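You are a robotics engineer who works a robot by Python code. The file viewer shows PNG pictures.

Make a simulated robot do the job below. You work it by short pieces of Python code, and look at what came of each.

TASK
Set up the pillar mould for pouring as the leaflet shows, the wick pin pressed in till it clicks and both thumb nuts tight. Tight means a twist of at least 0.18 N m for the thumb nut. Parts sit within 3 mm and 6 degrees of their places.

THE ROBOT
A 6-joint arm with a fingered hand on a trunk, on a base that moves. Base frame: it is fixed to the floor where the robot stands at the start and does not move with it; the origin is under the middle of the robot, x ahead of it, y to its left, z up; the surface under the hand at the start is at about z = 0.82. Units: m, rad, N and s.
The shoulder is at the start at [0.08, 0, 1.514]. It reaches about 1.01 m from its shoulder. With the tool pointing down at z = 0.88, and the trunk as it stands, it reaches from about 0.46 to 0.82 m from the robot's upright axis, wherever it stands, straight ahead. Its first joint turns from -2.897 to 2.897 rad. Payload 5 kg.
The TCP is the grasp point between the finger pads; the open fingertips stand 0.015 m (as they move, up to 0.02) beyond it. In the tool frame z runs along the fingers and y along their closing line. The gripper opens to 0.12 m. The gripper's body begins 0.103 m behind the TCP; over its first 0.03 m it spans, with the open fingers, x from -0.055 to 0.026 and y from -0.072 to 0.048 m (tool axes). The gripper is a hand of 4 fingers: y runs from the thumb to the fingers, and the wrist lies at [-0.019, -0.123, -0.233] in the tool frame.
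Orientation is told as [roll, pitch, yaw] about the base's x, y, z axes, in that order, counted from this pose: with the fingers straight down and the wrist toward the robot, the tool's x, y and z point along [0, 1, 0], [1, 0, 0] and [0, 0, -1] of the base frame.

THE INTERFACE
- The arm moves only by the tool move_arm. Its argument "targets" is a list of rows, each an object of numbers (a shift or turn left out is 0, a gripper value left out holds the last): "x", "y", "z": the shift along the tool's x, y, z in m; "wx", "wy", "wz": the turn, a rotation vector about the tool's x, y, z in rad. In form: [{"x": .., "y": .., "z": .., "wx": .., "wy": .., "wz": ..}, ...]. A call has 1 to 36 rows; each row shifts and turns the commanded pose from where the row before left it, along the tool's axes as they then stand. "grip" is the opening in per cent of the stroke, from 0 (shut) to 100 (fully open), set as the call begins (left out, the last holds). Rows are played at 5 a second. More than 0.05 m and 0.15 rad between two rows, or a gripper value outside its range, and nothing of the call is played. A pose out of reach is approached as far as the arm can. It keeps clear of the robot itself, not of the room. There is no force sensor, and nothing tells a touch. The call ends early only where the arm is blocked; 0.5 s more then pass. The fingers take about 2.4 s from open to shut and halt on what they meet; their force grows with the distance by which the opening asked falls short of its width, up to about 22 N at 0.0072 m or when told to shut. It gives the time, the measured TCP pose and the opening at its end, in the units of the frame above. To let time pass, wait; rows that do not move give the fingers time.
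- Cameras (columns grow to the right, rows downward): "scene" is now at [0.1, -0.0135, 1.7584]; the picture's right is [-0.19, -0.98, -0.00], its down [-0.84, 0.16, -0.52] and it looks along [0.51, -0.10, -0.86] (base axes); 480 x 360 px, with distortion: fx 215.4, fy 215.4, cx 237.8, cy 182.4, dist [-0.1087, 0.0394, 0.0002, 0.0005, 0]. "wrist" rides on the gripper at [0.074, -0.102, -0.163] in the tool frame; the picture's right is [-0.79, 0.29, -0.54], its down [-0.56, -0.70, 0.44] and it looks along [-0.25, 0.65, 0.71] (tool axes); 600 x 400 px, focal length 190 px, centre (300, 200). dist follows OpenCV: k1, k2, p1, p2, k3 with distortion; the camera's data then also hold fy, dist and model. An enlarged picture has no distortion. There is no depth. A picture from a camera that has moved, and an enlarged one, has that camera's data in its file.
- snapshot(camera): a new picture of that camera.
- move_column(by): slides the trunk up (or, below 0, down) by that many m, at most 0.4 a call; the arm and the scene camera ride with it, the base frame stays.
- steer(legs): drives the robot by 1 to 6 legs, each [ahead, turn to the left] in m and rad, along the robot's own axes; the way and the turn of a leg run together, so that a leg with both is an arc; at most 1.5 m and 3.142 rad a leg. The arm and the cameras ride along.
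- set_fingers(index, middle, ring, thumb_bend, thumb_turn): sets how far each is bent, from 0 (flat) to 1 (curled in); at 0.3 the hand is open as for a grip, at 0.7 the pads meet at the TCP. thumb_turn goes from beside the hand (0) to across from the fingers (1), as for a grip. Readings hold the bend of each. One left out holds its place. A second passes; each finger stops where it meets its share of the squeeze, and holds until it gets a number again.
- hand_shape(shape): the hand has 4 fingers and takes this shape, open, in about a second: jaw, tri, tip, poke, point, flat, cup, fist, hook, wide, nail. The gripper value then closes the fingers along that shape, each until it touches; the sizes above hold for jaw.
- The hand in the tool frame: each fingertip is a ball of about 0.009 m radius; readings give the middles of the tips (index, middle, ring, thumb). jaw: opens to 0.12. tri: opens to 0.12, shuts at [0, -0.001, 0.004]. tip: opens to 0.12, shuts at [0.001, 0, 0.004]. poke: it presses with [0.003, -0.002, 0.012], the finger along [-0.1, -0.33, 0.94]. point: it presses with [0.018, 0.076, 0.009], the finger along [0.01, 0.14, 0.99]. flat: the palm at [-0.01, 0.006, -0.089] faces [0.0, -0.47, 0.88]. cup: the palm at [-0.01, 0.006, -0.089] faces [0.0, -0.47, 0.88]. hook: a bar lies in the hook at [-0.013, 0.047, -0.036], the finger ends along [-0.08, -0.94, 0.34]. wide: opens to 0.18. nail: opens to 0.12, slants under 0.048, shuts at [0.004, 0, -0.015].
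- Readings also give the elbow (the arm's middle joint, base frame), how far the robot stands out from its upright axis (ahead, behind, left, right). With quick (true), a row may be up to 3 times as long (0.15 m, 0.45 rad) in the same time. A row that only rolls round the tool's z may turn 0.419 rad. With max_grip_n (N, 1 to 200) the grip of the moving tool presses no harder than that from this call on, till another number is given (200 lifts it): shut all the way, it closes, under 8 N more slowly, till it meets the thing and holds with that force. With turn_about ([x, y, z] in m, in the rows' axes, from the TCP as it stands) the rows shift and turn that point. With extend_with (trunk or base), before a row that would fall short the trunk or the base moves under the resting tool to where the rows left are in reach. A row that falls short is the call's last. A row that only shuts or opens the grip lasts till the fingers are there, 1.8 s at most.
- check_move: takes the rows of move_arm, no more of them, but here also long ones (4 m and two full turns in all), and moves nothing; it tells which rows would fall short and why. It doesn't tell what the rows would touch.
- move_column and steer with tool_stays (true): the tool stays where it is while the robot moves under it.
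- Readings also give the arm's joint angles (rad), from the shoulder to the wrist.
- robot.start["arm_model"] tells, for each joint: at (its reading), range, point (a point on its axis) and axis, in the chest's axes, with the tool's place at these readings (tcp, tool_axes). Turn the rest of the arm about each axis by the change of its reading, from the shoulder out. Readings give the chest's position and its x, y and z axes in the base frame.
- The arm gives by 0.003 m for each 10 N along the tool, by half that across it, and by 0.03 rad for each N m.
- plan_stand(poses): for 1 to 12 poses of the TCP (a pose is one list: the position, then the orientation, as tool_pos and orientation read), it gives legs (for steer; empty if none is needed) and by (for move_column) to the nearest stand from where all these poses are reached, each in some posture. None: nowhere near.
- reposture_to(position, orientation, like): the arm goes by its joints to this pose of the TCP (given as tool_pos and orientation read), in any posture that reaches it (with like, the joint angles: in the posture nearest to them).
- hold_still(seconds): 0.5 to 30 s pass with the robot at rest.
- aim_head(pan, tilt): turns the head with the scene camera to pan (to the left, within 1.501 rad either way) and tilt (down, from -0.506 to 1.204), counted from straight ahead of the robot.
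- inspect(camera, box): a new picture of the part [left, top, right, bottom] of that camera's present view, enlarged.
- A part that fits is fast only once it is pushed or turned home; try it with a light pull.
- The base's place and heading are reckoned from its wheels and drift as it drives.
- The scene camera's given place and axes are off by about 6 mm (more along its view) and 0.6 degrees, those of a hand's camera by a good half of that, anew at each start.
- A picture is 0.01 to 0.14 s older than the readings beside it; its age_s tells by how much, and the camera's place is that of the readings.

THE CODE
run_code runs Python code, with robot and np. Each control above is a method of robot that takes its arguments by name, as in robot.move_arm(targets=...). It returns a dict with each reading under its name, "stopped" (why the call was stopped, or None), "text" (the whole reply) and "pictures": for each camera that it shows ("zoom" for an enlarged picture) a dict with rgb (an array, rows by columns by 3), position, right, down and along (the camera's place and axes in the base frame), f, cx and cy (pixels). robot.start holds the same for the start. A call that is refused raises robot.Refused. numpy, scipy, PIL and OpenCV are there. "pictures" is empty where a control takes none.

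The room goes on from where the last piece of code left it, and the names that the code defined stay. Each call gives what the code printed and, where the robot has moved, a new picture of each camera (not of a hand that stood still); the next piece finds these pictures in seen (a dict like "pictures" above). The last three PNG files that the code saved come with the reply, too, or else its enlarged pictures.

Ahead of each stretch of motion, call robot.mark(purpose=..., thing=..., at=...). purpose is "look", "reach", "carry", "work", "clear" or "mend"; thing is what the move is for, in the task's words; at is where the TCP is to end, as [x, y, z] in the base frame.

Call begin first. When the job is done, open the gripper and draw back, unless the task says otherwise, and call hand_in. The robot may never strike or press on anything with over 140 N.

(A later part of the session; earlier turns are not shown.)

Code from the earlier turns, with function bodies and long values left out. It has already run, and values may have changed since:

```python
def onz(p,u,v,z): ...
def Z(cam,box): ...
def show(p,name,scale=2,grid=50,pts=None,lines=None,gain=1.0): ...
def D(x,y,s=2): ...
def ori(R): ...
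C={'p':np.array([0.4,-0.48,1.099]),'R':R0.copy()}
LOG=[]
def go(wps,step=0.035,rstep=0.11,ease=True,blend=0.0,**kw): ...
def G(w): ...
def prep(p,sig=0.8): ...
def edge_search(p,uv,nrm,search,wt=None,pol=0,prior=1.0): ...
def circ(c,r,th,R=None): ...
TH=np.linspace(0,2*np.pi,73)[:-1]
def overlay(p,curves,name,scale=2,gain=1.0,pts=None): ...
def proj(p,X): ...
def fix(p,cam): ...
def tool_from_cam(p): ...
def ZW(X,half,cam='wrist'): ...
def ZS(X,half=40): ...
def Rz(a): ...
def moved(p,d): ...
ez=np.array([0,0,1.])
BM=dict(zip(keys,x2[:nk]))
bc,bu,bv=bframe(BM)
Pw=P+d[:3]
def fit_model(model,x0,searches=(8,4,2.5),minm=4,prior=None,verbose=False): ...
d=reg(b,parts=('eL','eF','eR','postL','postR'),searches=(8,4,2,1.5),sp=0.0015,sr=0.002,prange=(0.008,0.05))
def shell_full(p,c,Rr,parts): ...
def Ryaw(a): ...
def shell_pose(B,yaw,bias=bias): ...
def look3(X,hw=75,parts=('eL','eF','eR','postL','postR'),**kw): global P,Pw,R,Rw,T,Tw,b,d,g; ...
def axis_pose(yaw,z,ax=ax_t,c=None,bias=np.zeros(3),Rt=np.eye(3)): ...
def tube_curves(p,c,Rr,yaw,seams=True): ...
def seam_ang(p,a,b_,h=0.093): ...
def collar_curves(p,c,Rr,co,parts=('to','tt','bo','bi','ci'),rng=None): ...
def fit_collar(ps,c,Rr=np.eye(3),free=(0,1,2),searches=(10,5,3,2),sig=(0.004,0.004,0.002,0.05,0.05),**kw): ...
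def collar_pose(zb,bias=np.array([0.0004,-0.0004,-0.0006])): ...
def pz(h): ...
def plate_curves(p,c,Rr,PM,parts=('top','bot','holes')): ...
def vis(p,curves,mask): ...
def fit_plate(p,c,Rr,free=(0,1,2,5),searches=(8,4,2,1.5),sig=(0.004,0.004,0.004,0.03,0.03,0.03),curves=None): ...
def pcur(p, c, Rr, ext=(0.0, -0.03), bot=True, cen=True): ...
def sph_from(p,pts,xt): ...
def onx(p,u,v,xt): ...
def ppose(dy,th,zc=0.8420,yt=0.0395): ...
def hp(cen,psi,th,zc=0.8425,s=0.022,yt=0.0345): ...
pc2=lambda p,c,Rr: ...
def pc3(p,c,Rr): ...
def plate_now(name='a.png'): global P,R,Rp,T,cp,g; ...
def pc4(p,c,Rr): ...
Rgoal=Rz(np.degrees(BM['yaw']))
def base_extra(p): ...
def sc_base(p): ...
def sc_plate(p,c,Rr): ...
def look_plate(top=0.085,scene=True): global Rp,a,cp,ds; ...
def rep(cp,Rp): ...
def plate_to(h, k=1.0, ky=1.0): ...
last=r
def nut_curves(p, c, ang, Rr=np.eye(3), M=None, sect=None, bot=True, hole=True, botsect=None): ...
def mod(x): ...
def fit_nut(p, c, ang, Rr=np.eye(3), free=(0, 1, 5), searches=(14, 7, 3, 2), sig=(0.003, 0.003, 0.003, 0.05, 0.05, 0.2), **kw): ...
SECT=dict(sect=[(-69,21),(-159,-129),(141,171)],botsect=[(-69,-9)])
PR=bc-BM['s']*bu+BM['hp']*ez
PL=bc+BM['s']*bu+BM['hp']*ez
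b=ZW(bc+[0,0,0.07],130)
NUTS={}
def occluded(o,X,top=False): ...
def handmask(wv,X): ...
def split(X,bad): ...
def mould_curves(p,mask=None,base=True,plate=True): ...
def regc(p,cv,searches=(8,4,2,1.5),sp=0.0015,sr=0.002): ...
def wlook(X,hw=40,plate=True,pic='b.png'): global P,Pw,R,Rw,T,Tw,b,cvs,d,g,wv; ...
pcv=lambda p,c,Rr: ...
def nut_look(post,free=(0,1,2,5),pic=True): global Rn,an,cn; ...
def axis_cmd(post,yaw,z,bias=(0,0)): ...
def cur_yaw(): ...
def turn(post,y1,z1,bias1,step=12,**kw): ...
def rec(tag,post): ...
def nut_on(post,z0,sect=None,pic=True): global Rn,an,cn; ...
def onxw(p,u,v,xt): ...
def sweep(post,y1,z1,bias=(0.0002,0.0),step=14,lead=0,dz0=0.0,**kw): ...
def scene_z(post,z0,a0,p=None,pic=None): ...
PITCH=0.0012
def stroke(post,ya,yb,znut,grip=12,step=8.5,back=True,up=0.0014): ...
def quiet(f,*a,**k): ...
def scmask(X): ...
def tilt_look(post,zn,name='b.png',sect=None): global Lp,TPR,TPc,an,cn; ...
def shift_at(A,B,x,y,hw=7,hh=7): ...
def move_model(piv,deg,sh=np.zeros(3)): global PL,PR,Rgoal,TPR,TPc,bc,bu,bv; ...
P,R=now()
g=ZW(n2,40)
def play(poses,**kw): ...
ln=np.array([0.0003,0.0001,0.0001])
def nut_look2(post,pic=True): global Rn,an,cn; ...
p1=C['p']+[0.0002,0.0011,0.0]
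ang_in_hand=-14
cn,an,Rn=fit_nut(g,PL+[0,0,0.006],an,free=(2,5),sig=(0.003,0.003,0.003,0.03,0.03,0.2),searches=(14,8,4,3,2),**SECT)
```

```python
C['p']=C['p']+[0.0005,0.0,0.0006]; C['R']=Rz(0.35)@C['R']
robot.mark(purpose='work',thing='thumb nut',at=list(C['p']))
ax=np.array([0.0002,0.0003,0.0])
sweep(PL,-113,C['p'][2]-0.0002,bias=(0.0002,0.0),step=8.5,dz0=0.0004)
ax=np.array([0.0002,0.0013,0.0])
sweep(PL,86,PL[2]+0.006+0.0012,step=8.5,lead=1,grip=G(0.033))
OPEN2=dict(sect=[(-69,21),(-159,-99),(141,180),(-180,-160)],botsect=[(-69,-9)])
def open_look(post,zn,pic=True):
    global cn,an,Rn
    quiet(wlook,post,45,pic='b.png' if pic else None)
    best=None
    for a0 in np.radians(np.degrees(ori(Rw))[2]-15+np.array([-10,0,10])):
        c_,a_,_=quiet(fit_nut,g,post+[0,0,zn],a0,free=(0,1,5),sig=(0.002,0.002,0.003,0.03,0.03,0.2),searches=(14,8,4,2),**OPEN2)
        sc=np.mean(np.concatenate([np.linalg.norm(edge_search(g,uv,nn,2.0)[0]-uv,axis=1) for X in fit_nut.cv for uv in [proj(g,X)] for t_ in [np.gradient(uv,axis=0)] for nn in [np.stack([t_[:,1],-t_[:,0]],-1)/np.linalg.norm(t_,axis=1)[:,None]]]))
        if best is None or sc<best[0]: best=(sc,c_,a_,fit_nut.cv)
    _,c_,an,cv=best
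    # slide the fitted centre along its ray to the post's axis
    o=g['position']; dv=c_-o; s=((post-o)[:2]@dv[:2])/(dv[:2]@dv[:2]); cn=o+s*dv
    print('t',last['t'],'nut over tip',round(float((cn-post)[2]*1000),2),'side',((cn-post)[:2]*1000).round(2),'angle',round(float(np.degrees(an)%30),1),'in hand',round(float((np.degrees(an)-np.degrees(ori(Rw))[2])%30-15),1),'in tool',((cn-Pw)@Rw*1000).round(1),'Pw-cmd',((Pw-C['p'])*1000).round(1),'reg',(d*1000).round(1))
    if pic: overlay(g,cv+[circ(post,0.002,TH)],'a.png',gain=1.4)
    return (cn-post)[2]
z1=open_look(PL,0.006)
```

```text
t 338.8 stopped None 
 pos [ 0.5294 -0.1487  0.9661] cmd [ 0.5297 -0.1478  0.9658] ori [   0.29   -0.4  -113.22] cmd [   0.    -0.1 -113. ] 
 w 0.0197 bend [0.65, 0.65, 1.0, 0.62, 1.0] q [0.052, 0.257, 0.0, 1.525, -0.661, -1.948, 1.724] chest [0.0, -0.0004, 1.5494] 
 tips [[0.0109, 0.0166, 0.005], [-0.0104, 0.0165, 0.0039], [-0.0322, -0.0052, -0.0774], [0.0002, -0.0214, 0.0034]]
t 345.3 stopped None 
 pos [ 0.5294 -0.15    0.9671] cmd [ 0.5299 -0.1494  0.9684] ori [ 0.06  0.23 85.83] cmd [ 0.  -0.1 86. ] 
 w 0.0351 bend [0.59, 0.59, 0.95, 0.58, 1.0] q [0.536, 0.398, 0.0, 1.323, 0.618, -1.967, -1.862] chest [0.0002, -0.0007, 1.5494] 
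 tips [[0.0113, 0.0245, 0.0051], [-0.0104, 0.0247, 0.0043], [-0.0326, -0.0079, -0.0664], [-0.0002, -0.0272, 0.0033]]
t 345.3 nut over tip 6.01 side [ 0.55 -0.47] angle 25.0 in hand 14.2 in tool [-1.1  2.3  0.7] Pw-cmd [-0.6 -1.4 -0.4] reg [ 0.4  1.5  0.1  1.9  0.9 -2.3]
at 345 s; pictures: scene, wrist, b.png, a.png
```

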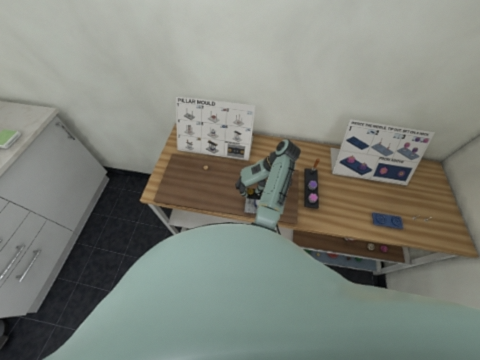

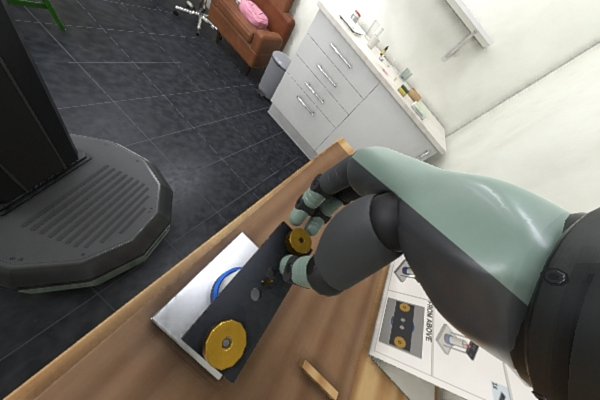

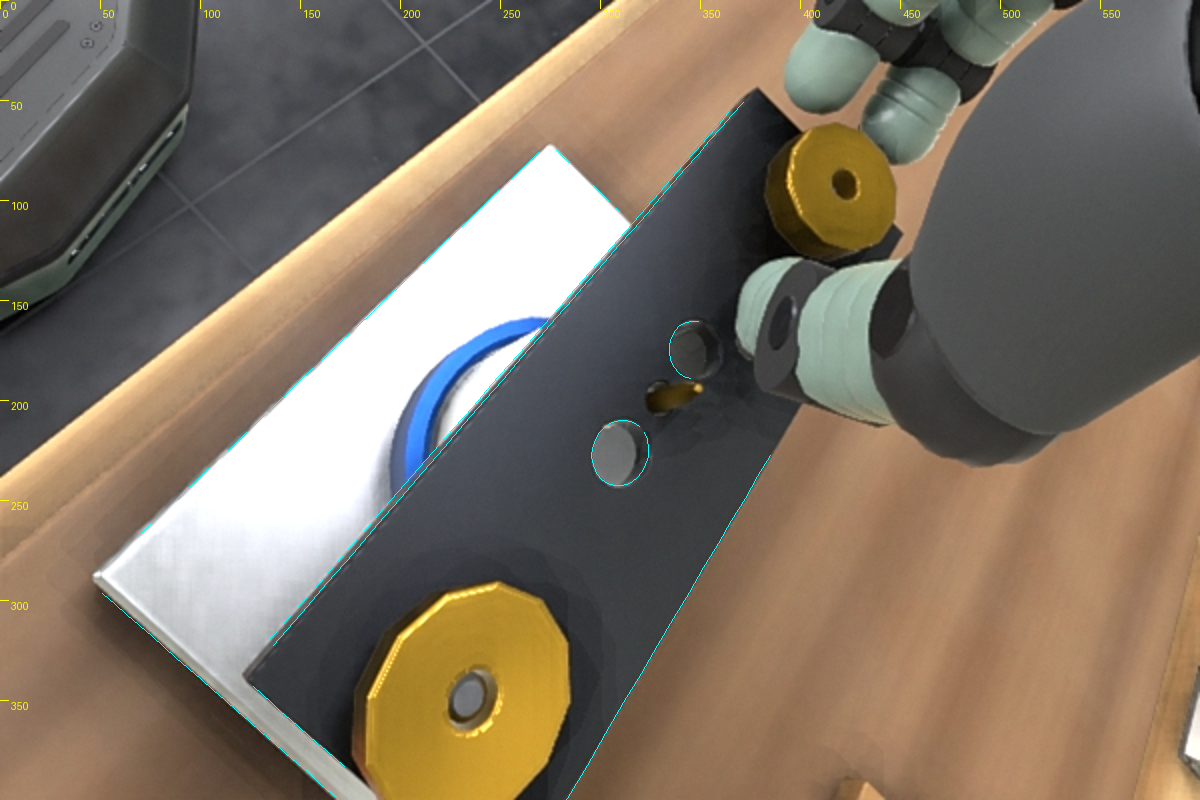

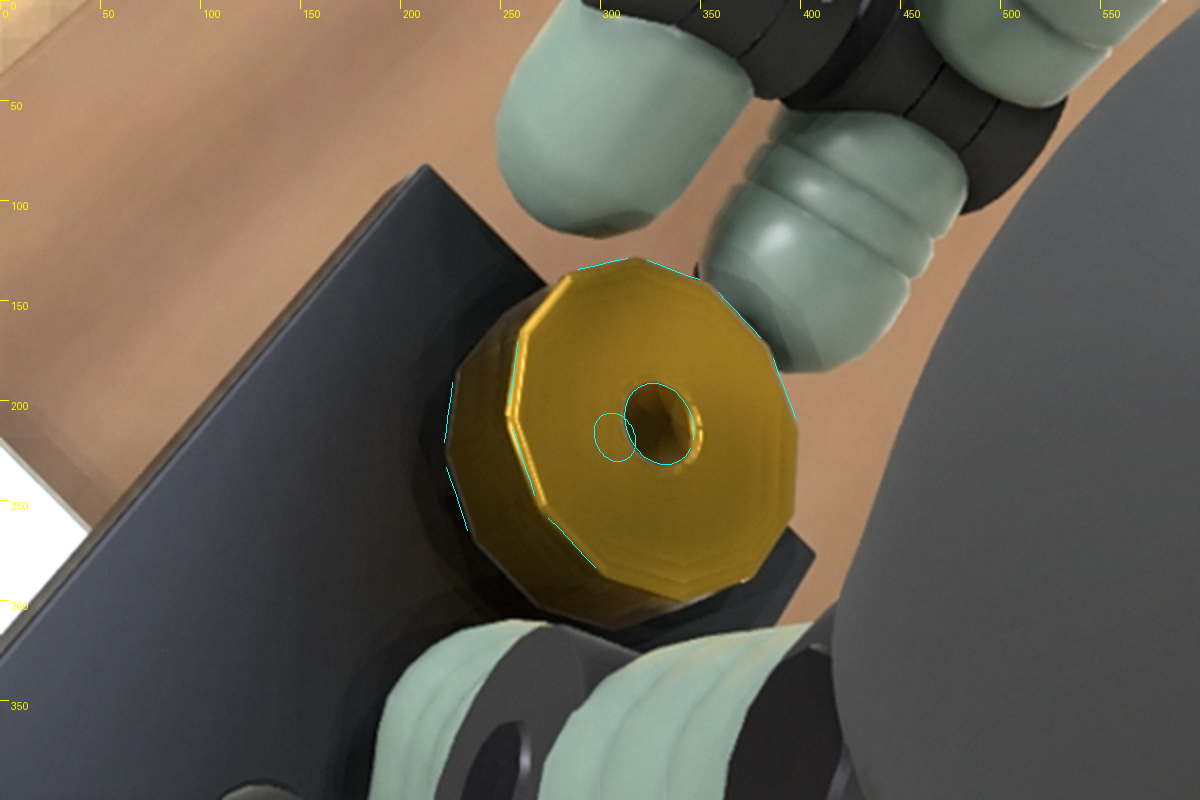

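```python
def stroke2(post,ya,yb,znut,grip=10,step=8.5,up=0.0012,bias=(0.0,-0.0004)):
    adv=abs(cur_yaw()-yb)/360*PITCH
    sweep(post,yb,C['p'][2]-adv-0.0003,bias=bias,step=step,lead=1,dz0=-0.0003,grip=G(0.010),max_grip_n=grip)
    sweep(post,ya,post[2]+znut-adv+up,bias=bias,step=step,lead=1,grip=G(0.033))
    return znut-adv
zn=z1
for k in range(5):
    zn=quiet(stroke2,PL,88,-116,zn,up=0.0012 if k<3 else 0.0018)
    z2=open_look(PL,zn)
    if z1-z2<0.0003: break
    z1=z2; zn=0.5*(zn+z2)
```

```text
t 358.4 nut over tip 5.22 side [ 0.66 -0.52] angle 16.1 in hand 2.8 in tool [-1.1  1.7  0.3] Pw-cmd [-0.6 -1.3 -1. ] reg [ 0.9  1.   0.   1.9  3.4 -1. ]
t 371.4 nut over tip 4.72 side [ 0.62 -0.49] angle 23.2 in hand 10.2 in tool [-0.4  1.7  0.1] Pw-cmd [ 0.  -1.3 -0.9] reg [ 1.8  1.9 -1.7  2.3  2.8  0.1]
t 384.4 nut over tip 3.94 side [ 0.53 -0.41] angle 28.1 in hand 14.8 in tool [-0.7  1.9  0.2] Pw-cmd [-0.4 -1.4 -1.1] reg [ 1.6  1.7  0.6  2.2  3.4 -0.8]
t 397.3 nut over tip 4.33 side [ 0.19 -0.16] angle 10.8 in hand -2.3 in tool [-1.3  1.4 -1.6] Pw-cmd [-1.3 -0.6 -2.4] reg [ 0.4  2.5 -0.6 -0.1  1.7 -0.5]
at 397 s; pictures: scene, wrist, b.png, a.png
```

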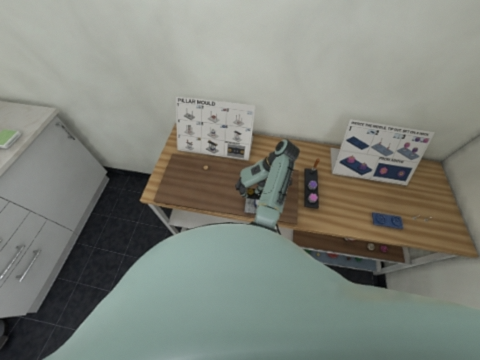

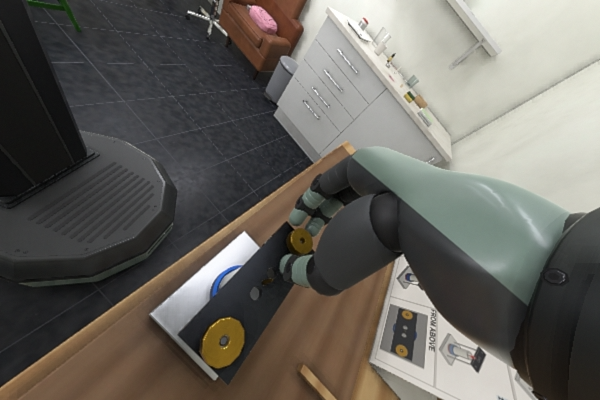

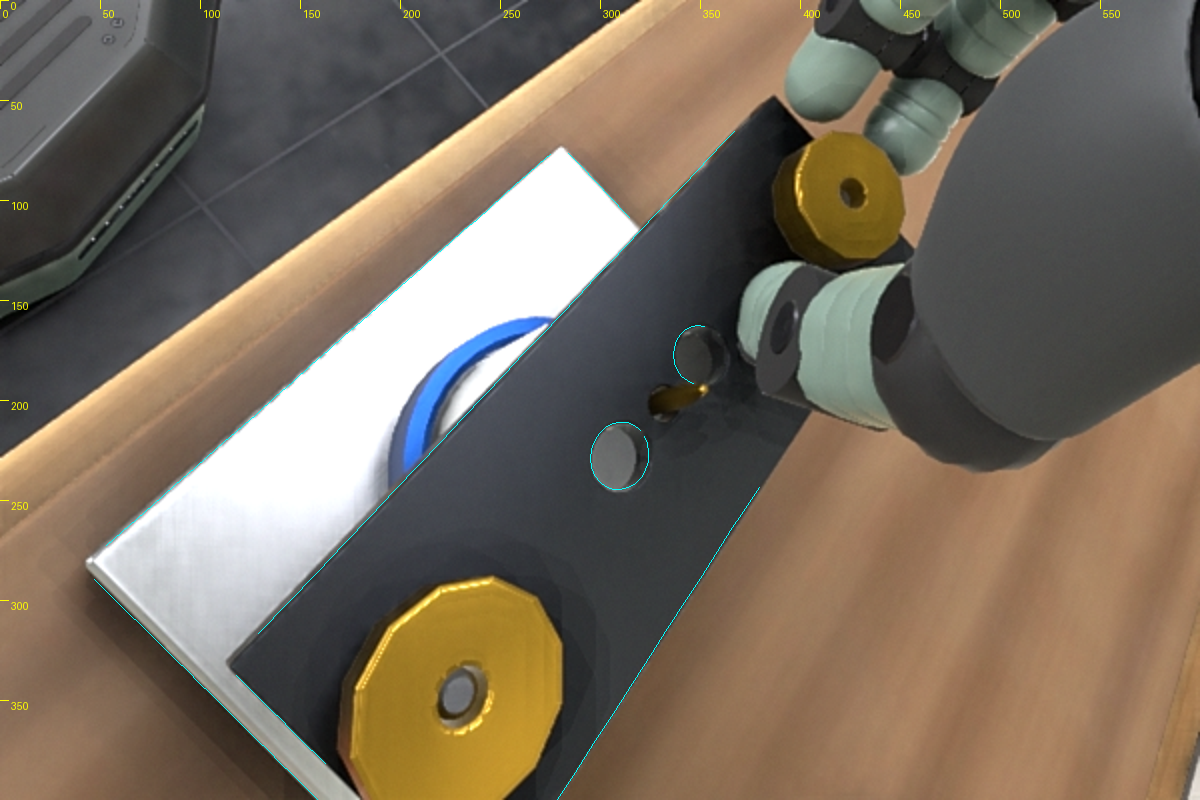

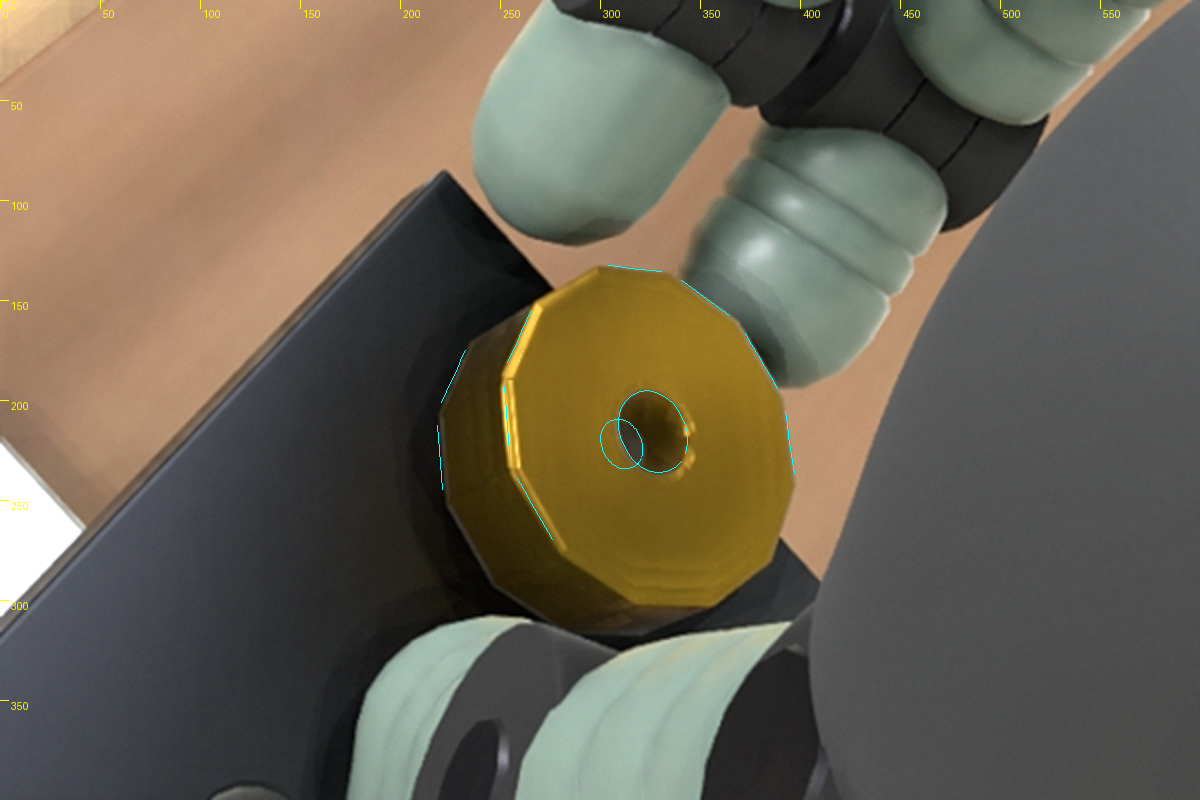

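```python
z=moved(ZW(PL+0.003*ez,12),d); show(z,'a.png',2,gain=1.6)
s4=ZS(bc+[0,0,0.07],36); show(s4,'c.png',2,gain=1.4)
z2_=moved(ZW(PR+0.001*ez,24),d); overlay(z2_,[circ(PR,0.002,TH),circ(PR+0.0017*ez,0.0033,TH)],'b.png',gain=1.2)
```

```text
at 397 s; pictures: a.png, c.png, b.png
```

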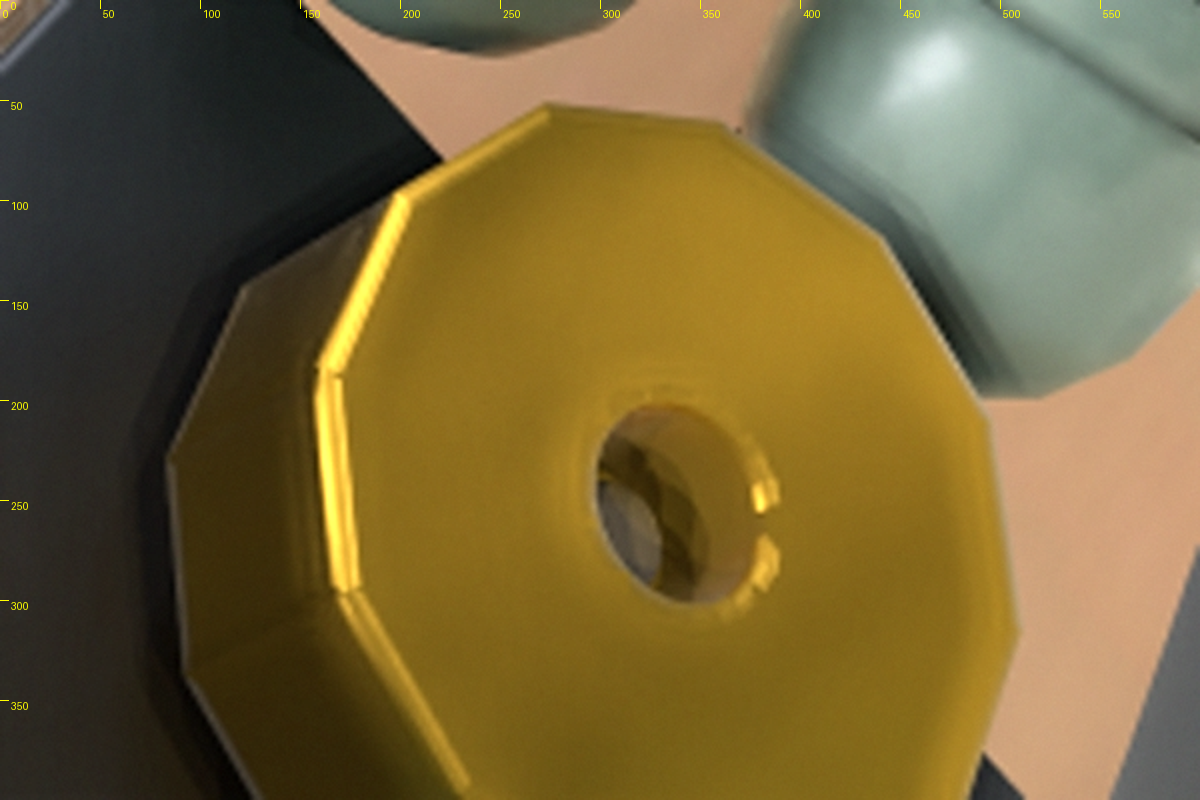

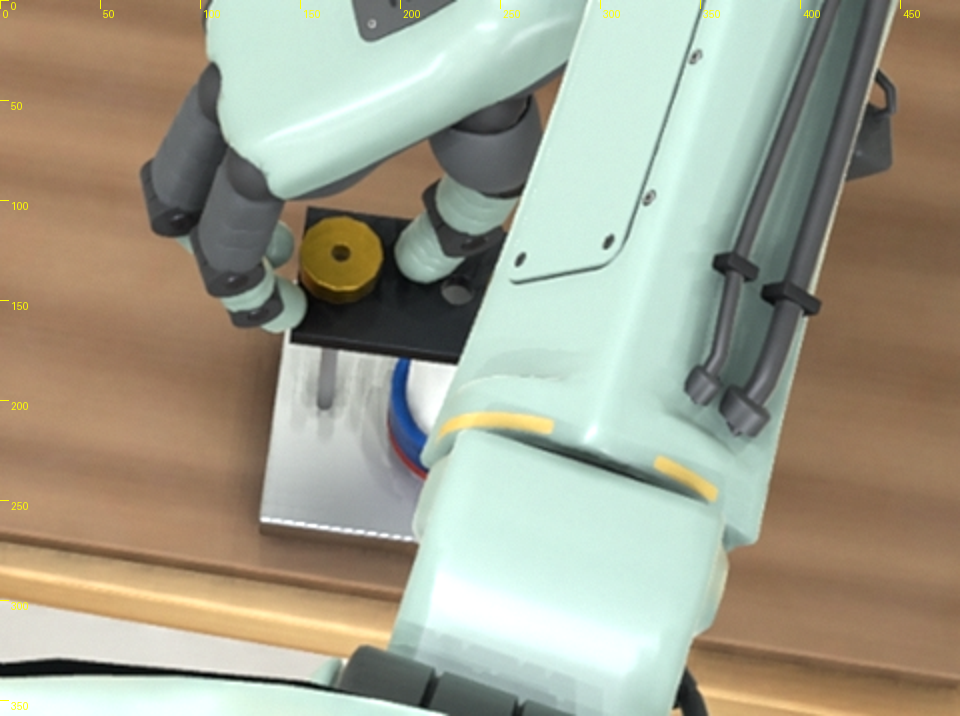

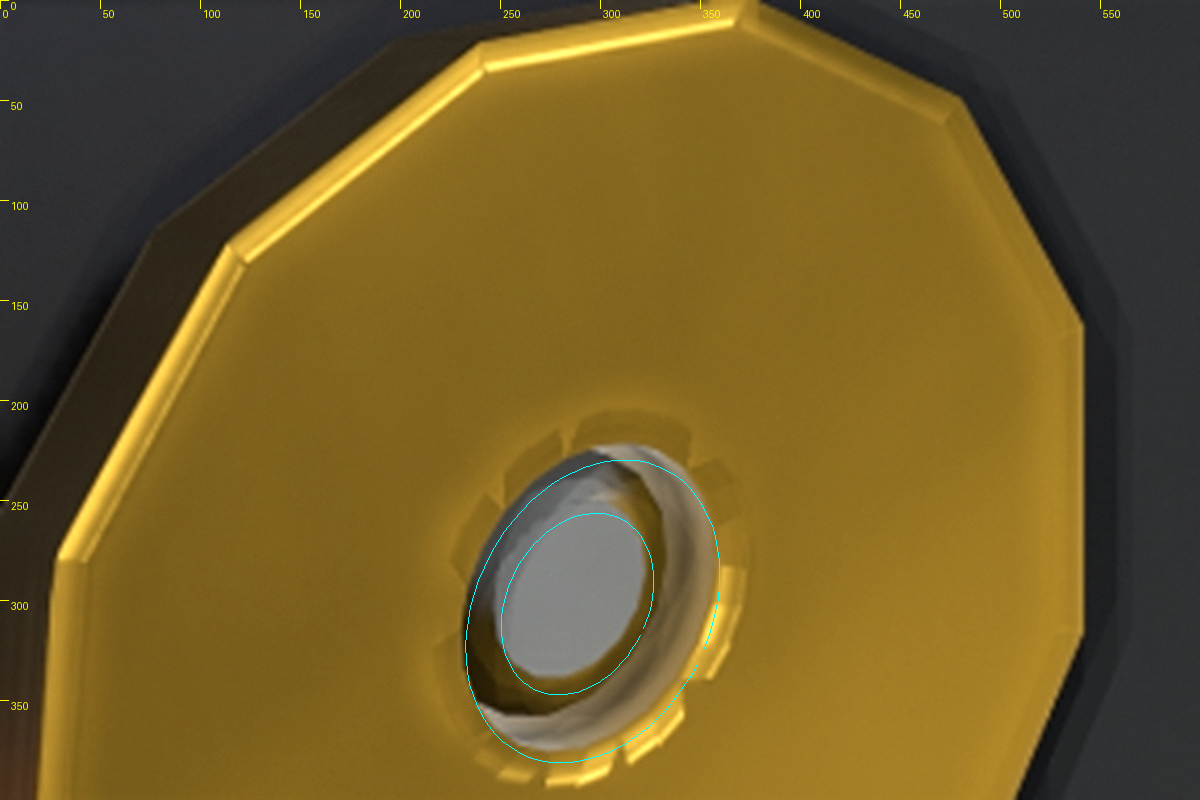

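```python
zn=0.0037
def tipzoom(post,name='a.png'):
    z=moved(ZW(post+0.002*ez,12),d); show(z,name,2,gain=1.6); return z
for k in range(2):
    adv=204/360*PITCH
    if k==0: quiet(sweep,PL,88,PL[2]+zn+0.0023,bias=(-0.0004,-0.0006),step=5) if False else None
    quiet(sweep,PL,-116,PL[2]+zn+0.0020-adv,bias=(0.0,-0.0004),step=8.5,lead=1,dz0=0.0003 if k==0 else -0.0003,grip=G(0.010),max_grip_n=10)
    zn-=adv
    quiet(sweep,PL,88,PL[2]+zn+0.0024,bias=(-0.0003,-0.0006),step=8.5,lead=1,grip=G(0.033))
    open_look(PL,zn)
tipzoom(PL,'c.png');
```

```text
t 410.2 nut over tip 1.44 side [-0.92  0.78] angle 6.9 in hand -5.4 in tool [-6.2  4.6  2.4] Pw-cmd [-7.8 -2.8 -1.6] reg [-0.3  0.8  0.7  0.1  1.  -0.7]
t 423.3 nut over tip 5.35 side [-0.01  0.01] angle 17.1 in hand 3.9 in tool [-1.3  4.4 -6.7] Pw-cmd [-1.9 -3.6 -6.1] reg [ 0.2 -0.3 -3.5  0.   1.   0.8]
at 423 s; pictures: scene, wrist, b.png, a.png, c.png
```

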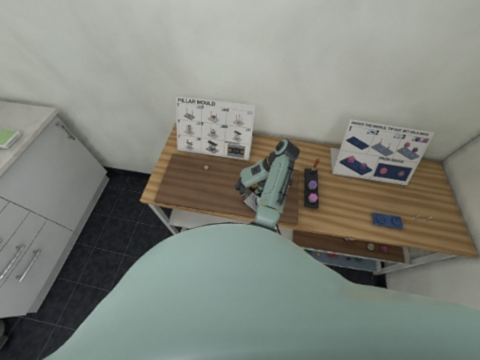

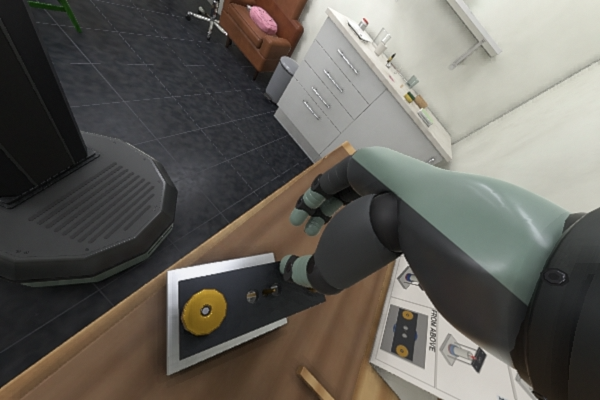

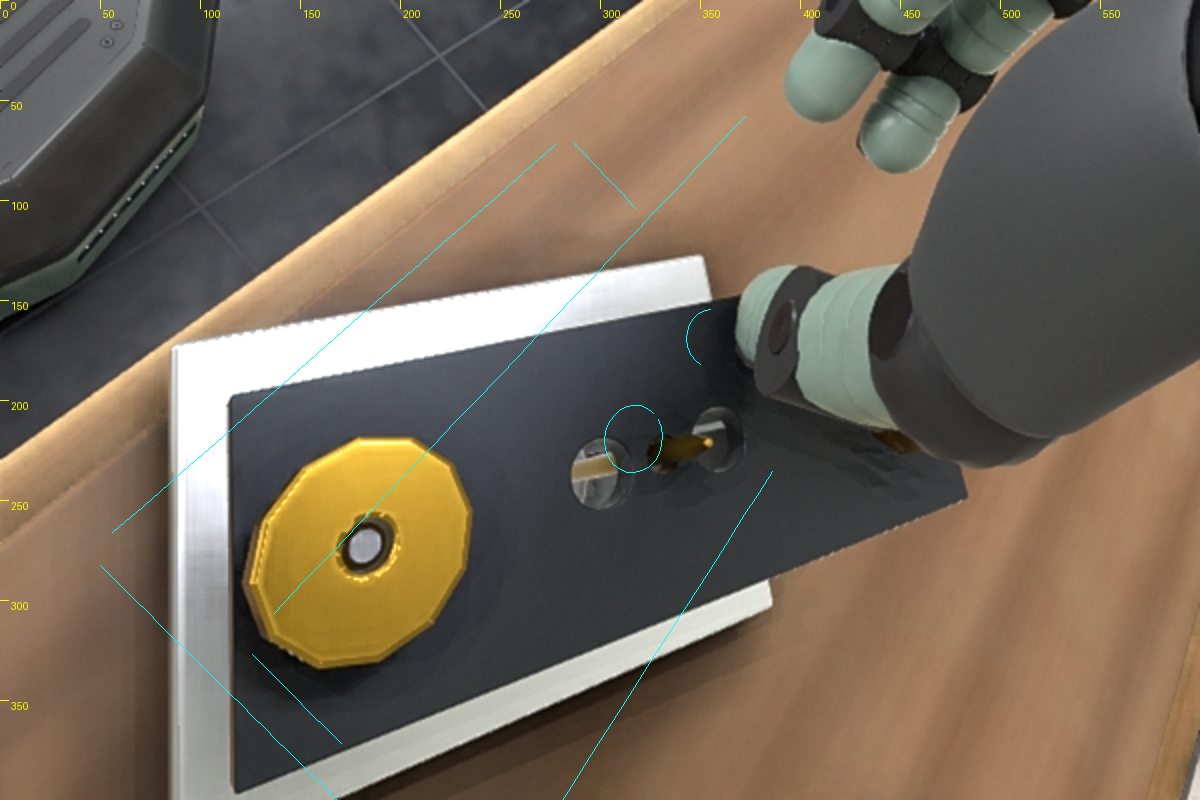

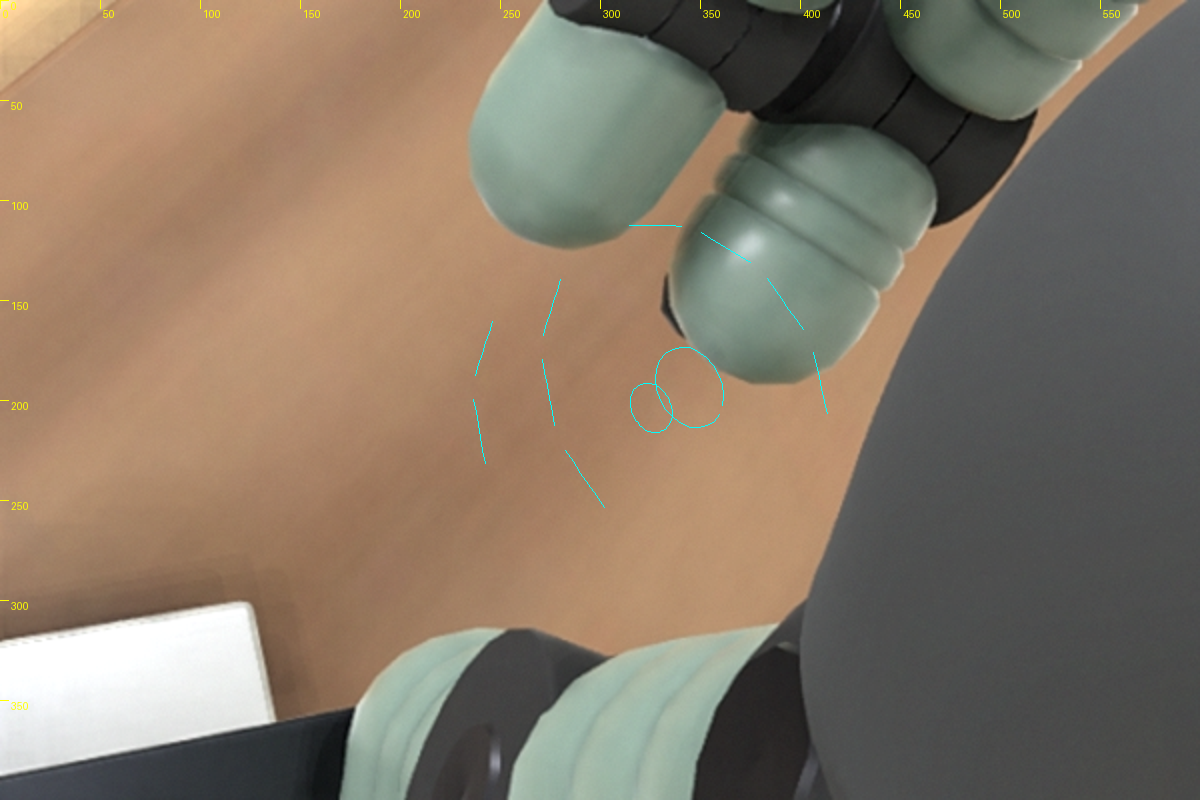

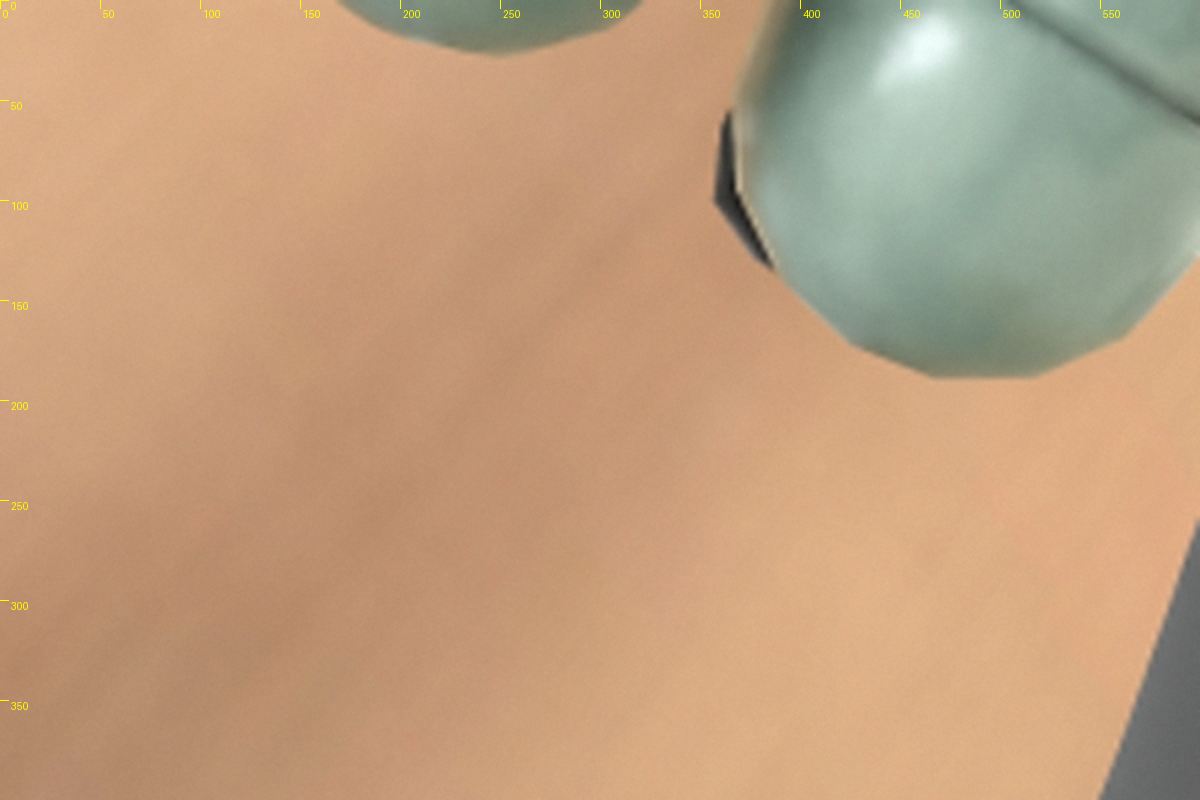

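```python
s5=ZS(bc+[0,0,0.07],36); show(s5,'c.png',2,gain=1.4)
w=fix(Z('wrist',[150,225,360,365]),'wrist'); show(w,'a.png',2,gain=1.4)
for p_,R_,r_ in LOG[-4:]: print(r_['t'],p_.round(4),r_['tool_pos'],np.degrees(r_['orientation']).round(2),r_['width'],r_['fingertips'],r_['chest position'])
```

```text
403.7 [ 0.5304 -0.1465  0.9662] [0.5319, -0.1496, 0.9667] [   0.29   -0.74 -115.79] 0.011 [[0.0114, 0.0136, 0.0052], [-0.011, 0.0143, 0.0055], [-0.0325, -0.0095, -0.065], [0.0003, -0.0147, 0.003]] [0.0001, 0.0001, 1.55]
410.2 [ 0.5304 -0.1488  0.9666] [0.5231, -0.1514, 0.9651] [ 0.06  0.4  87.32] 0.0329 [[0.011, 0.0251, 0.0052], [-0.012, 0.0249, 0.0059], [-0.0325, -0.0095, -0.065], [0.0017, -0.0294, 0.0042]] [-0.0026, -0.0011, 1.5497]
416.9 [ 0.5304 -0.1465  0.9656] [0.5277, -0.1468, 0.9641] [   0.52   -0.52 -115.79] 0.0103 [[0.0108, 0.0122, 0.0045], [-0.0121, 0.0144, 0.0051], [-0.0329, -0.0098, -0.0648], [-0.0003, -0.0164, 0.0039]] [-0.0005, 0.0012, 1.55]
423.3 [ 0.5304 -0.1488  0.966 ] [0.5287, -0.1512, 0.9638] [ 0.    0.29 88.24] 0.0338 [[0.0116, 0.0262, 0.0052], [-0.011, 0.0256, 0.0041], [-0.0329, -0.0098, -0.0648], [0.0, -0.0276, 0.0041]] [-0.0004, 0.001, 1.5497]
at 423 s; pictures: c.png, a.png
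```

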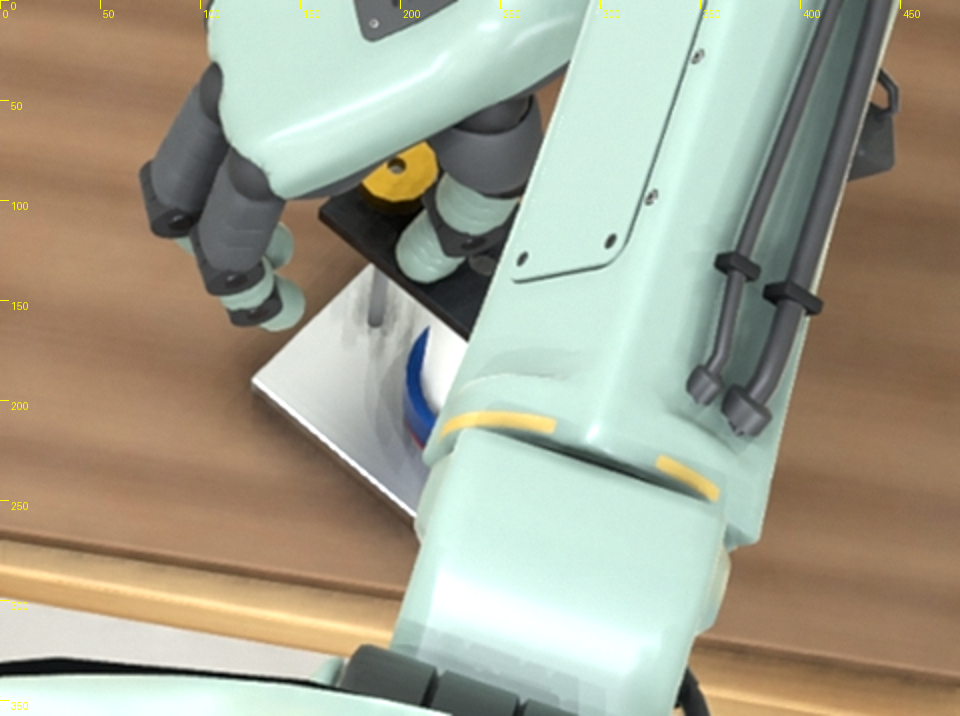

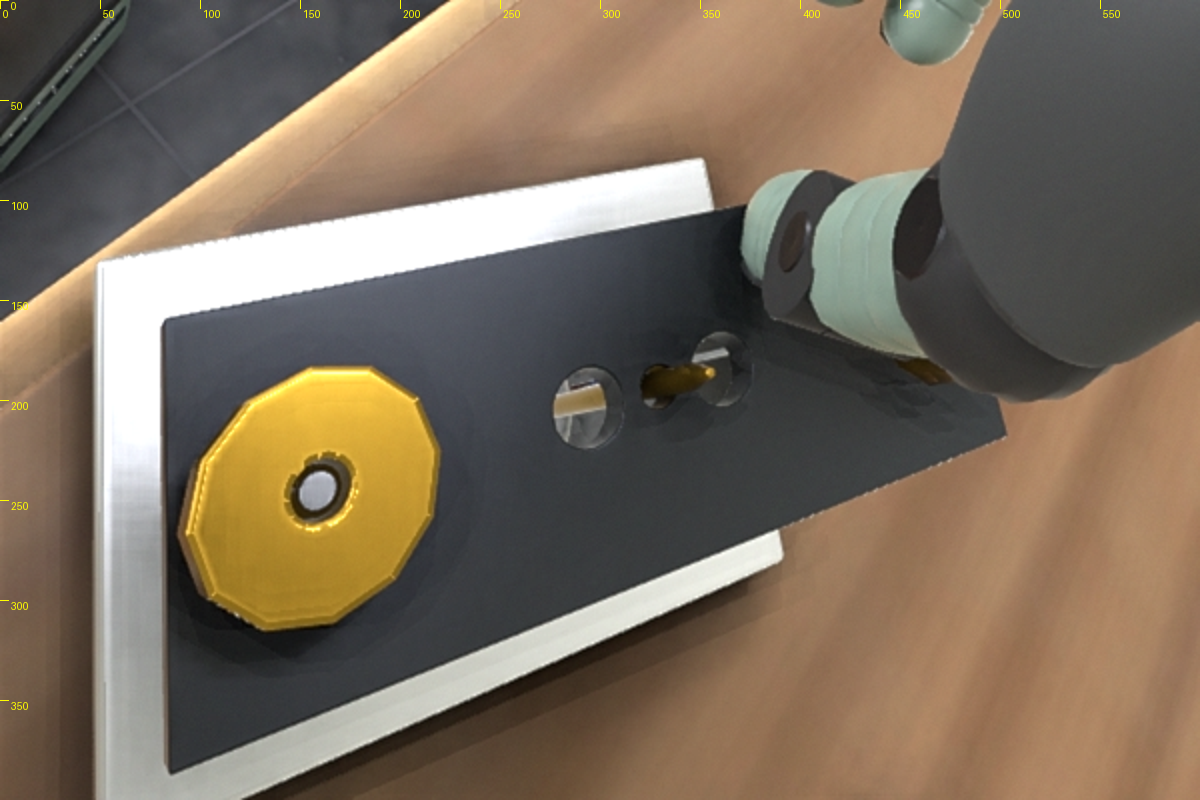

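```python
print(LOG[-3][2]['text']); print(LOG[-1][2]['text'])
for p_,R_,r_ in LOG[-16:]: print(r_['t'],((np.array(r_['tool_pos'])-p_)*1000).round(1),r_['width'],r_['robot x, y, heading'],r_['chest position'])
BM0=dict(BM); bc0=np.array([0.5146,-0.1970,0.8483]); yaw0=72.33
K=[onz(w,*D(*uv),bc[2]) for uv in ((102,263),(703,159),(781,562))]
print(np.array(K)); uu=K[1]-K[0]; print(np.degrees(np.arctan2(uu[1],uu[0])),np.linalg.norm(uu),np.linalg.norm(K[2]-K[1]))
```

```text
t: 410.2
tool_pos: [0.5231, -0.1514, 0.9651]
orientation: [0.001, 0.007, 1.524]
width: 0.0329
shape: tri
bend: [0.59, 0.59, 0.95, 0.59, 1.0]
fingertips: [[0.011, 0.0251, 0.0052], [-0.012, 0.0249, 0.0059], [-0.0325, -0.0095, -0.065], [0.0017, -0.0294, 0.0042]]
joint angles: [0.536, 0.394, 0.0, 1.318, 0.607, -1.974, -1.888]
elbow: [0.2445, -0.1005, 1.1901]
joints allow a turn about the tool's z of: [3.665, 0.0]
trunk travel left (down, up): [-0.829, 0.011]
robot x, y, heading: [-0.0025, -0.0015, 0.003]
stands out: [0.591, 0.296, 0.338, 0.338]
chest position: [-0.0026, -0.0011, 1.5497]
chest axes: [[1.0, -0.0004, 0.0018], [0.0004, 1.0, 0.0003], [-0.0018, -0.0003, 1.0]]
head pan, tilt: [-0.187, 1.026]
t: 423.3
tool_pos: [0.5287, -0.1512, 0.9638]
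orientation: [0.0, 0.005, 1.54]
width: 0.0338
shape: tri
bend: [0.59, 0.59, 0.95, 0.59, 1.0]
fingertips: [[0.0116, 0.0262, 0.0052], [-0.011, 0.0256, 0.0041], [-0.0329, -0.0098, -0.0648], [0.0, -0.0276, 0.0041]]
joint angles: [0.532, 0.403, 0.0, 1.302, 0.607, -1.974, -1.904]
elbow: [0.2485, -0.0981, 1.1907]
joints allow a turn about the tool's z of: [3.665, 0.0]
trunk travel left (down, up): [-0.829, 0.011]
robot x, y, heading: [-0.0024, -0.0015, 0.003]
stands out: [0.596, 0.296, 0.338, 0.338]
chest position: [-0.0004, 0.001, 1.5497]
chest axes: [[1.0, 0.0, -0.0001], [0.0, 1.0, 0.0001], [0.0001, -0.0001, 1.0]]
head pan, tilt: [-0.187, 1.026]
332.4 [-0.  -0.1  0.4] 0.0185 [-0.0024, -0.0015, 0.003] [0.0012, -0.0, 1.5493]
333.6 [ 1.  -0.2  1.2] 0.0185 [-0.0024, -0.0015, 0.003] [-0.0002, -0.0005, 1.5495]
338.8 [-0.3 -0.9  0.3] 0.0197 [-0.0024, -0.0015, 0.003] [0.0, -0.0004, 1.5494]
345.3 [-0.5 -0.6 -1.3] 0.0351 [-0.0024, -0.0015, 0.003] [0.0002, -0.0007, 1.5494]
351.7 [ 1.1 -0.6  0.7] 0.022 [-0.0024, -0.0015, 0.003] [-0.0003, 0.0009, 1.5502]
358.4 [-1.4 -1.1 -0.3] 0.0336 [-0.0024, -0.0015, 0.003] [0.0007, 0.0002, 1.5485]
364.8 [ 0.  -2.2 -1.7] 0.0208 [-0.0024, -0.0015, 0.003] [0.0001, 0.0009, 1.5499]
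371.4 [-1.6 -1.5 -0.8] 0.0332 [-0.0024, -0.0015, 0.003] [0.0, 0.0004, 1.5498]
377.8 [ 0.9 -0.1 -0.4] 0.0201 [-0.0024, -0.0015, 0.003] [0.0003, 0.0005, 1.5498]
384.4 [-2.2 -1.7 -0.1] 0.0337 [-0.0024, -0.0015, 0.003] [-0.0004, -0.0004, 1.5492]
390.7 [ 0.6 -0.7 -0.1] 0.0214 [-0.0024, -0.0015, 0.003] [0.0001, -0.0003, 1.5492]
397.3 [-1.9 -0.4 -2.5] 0.0338 [-0.0024, -0.0015, 0.003] [-0.0007, -0.0005, 1.5492]
403.7 [ 1.5 -3.1  0.5] 0.011 [-0.0024, -0.0015, 0.003] [0.0001, 0.0001, 1.55]
410.2 [-7.3 -2.6 -1.5] 0.0329 [-0.0025, -0.0015, 0.003] [-0.0026, -0.0011, 1.5497]
416.9 [-2.7 -0.3 -1.5] 0.0103 [-0.0024, -0.0015, 0.003] [-0.0005, 0.0012, 1.55]
423.3 [-1.7 -2.4 -2.2] 0.0338 [-0.0024, -0.0015, 0.003] [-0.0004, 0.001, 1.5497]
[[ 0.4344 -0.2077  0.8483]
 [ 0.545  -0.1263  0.8483]
 [ 0.6027 -0.2064  0.8483]]
36.36336899797955 0.1374120826226826 0.09875493061342773
at 423 s; pictures: none, as the robot has not moved
```

```python
cen=(K[0]+K[2])/2; ynew=36.3
move_model(bc.copy(),ynew-np.degrees(BM['yaw']),np.r_[(cen-bc)[:2],0]); TPc=np.r_[bc[:2],bc[2]+0.1003]; TPR=Rgoal.copy()
NUTS['L']=PL+[0,0,0.003]
def refit_mould(pic='b.png',plate=False,searches=(10,5,3,2,1.5)):
    global wv,P,R,b,cvs
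    wv=robot.snapshot(camera='wrist')['pictures']['wrist']; P,R=tool_from_cam(wv); wv=fix(wv,'wrist')
    b=ZW(bc+[0,0,0.07],125); cvs=mould_curves(b,lambda X:handmask(wv,X),plate=plate); c0=bc.copy(); prep(b)
    f=lambda x:[c0+(X-c0)@Rz(np.degrees(x[2])).T+[x[0],x[1],0] for X in cvs]
    x,e,n=fit_model(lambda x:[(b,X,None,0) for X in f(x)],np.zeros(3),searches,minm=3)
    overlay(b,f(x),pic,gain=1.4); move_model(c0,np.degrees(x[2]),np.array([x[0],x[1],0]))
    print('mould moved',(x[:2]*1000).round(2),round(np.degrees(x[2]),2),'res',round(e,2),n,'bc',bc,'yaw',round(np.degrees(BM['yaw']),2)); return x,e,n
refit_mould(plate=True)
T=P+np.array(last['fingertips'])@R.T
print('PL',PL,'PR',PR,'P',P)
for nm,X in (('nutL',PL),('pin',np.r_[bc[:2],0.9655]),('nutR',PR)): print(nm,'in tool',((X-P)@R*1000).round(1),'to tips',np.linalg.norm((T-X)[:,:2],axis=1).round(4))
print('tips over plate',((T-TPc)@TPR*1000).round(1))
```

```text
mould moved [-1.15 -0.36] -0.21 res 0.45 185 bc [ 0.5174 -0.2074  0.8483] yaw 36.09
PL [ 0.5592 -0.1769  0.9612] PR [ 0.4756 -0.2379  0.9612] P [ 0.5285 -0.1523  0.9634]
nutL in tool [-31.4 -23.7   2.3] to tips [0.0659 0.0534 0.0141 0.0317]
pin in tool [  9.4 -55.5  -2. ] to tips [0.0817 0.0836 0.0622 0.0294]
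nutR in tool [ 50.2 -87.2   2.3] to tips [0.1198 0.1283 0.1136 0.0779]
tips over plate [[48.4 65.8  9.5]
 [65.9 51.4 10.7]
 [61.4 10.2 79.7]
 [24.5 16.2 10.8]]
at 423 s; pictures: b.png
```

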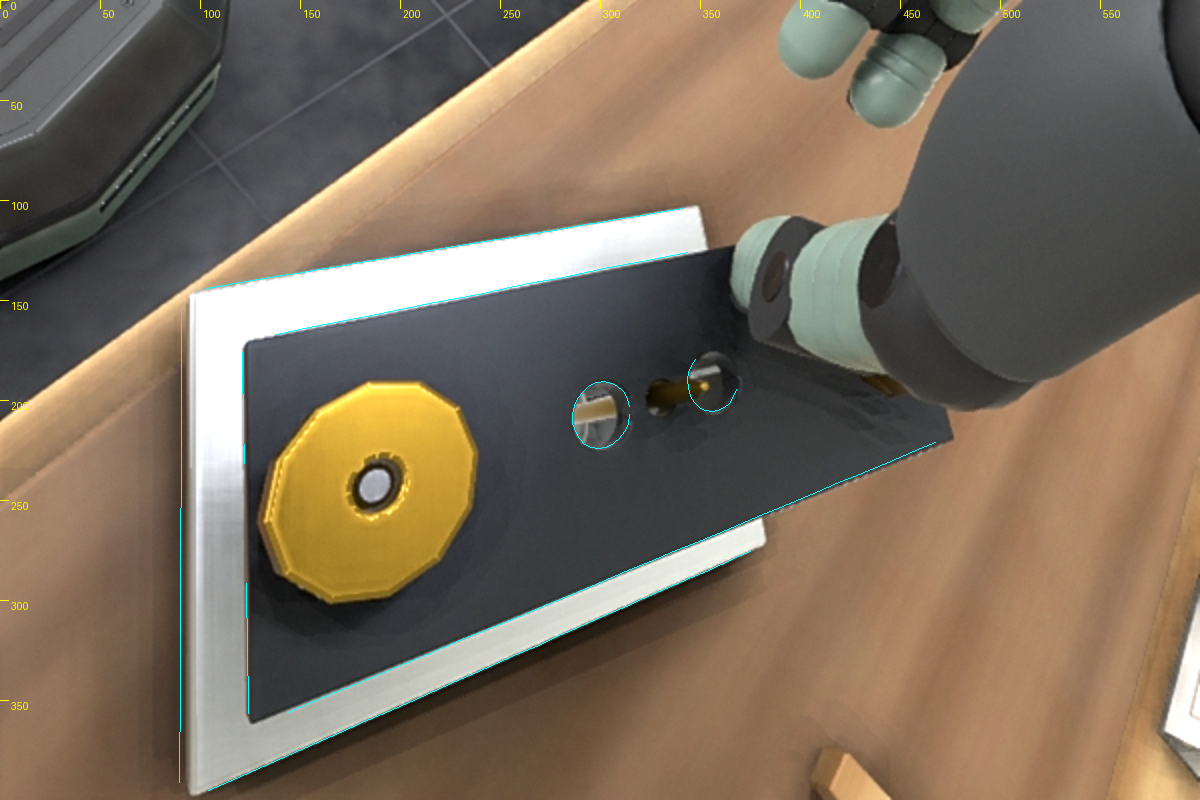

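```python
w=robot.snapshot(camera='wrist')['pictures']['wrist']; show(w,'a.png',2,gain=1.3)
s=robot.snapshot(camera='scene')['pictures']['scene']; show(s,'b.png',2)
show(ZS(bc+[0,0,0.07],60),'c.png',2)
```

```text
at 423 s; pictures: a.png, b.png, c.png
```

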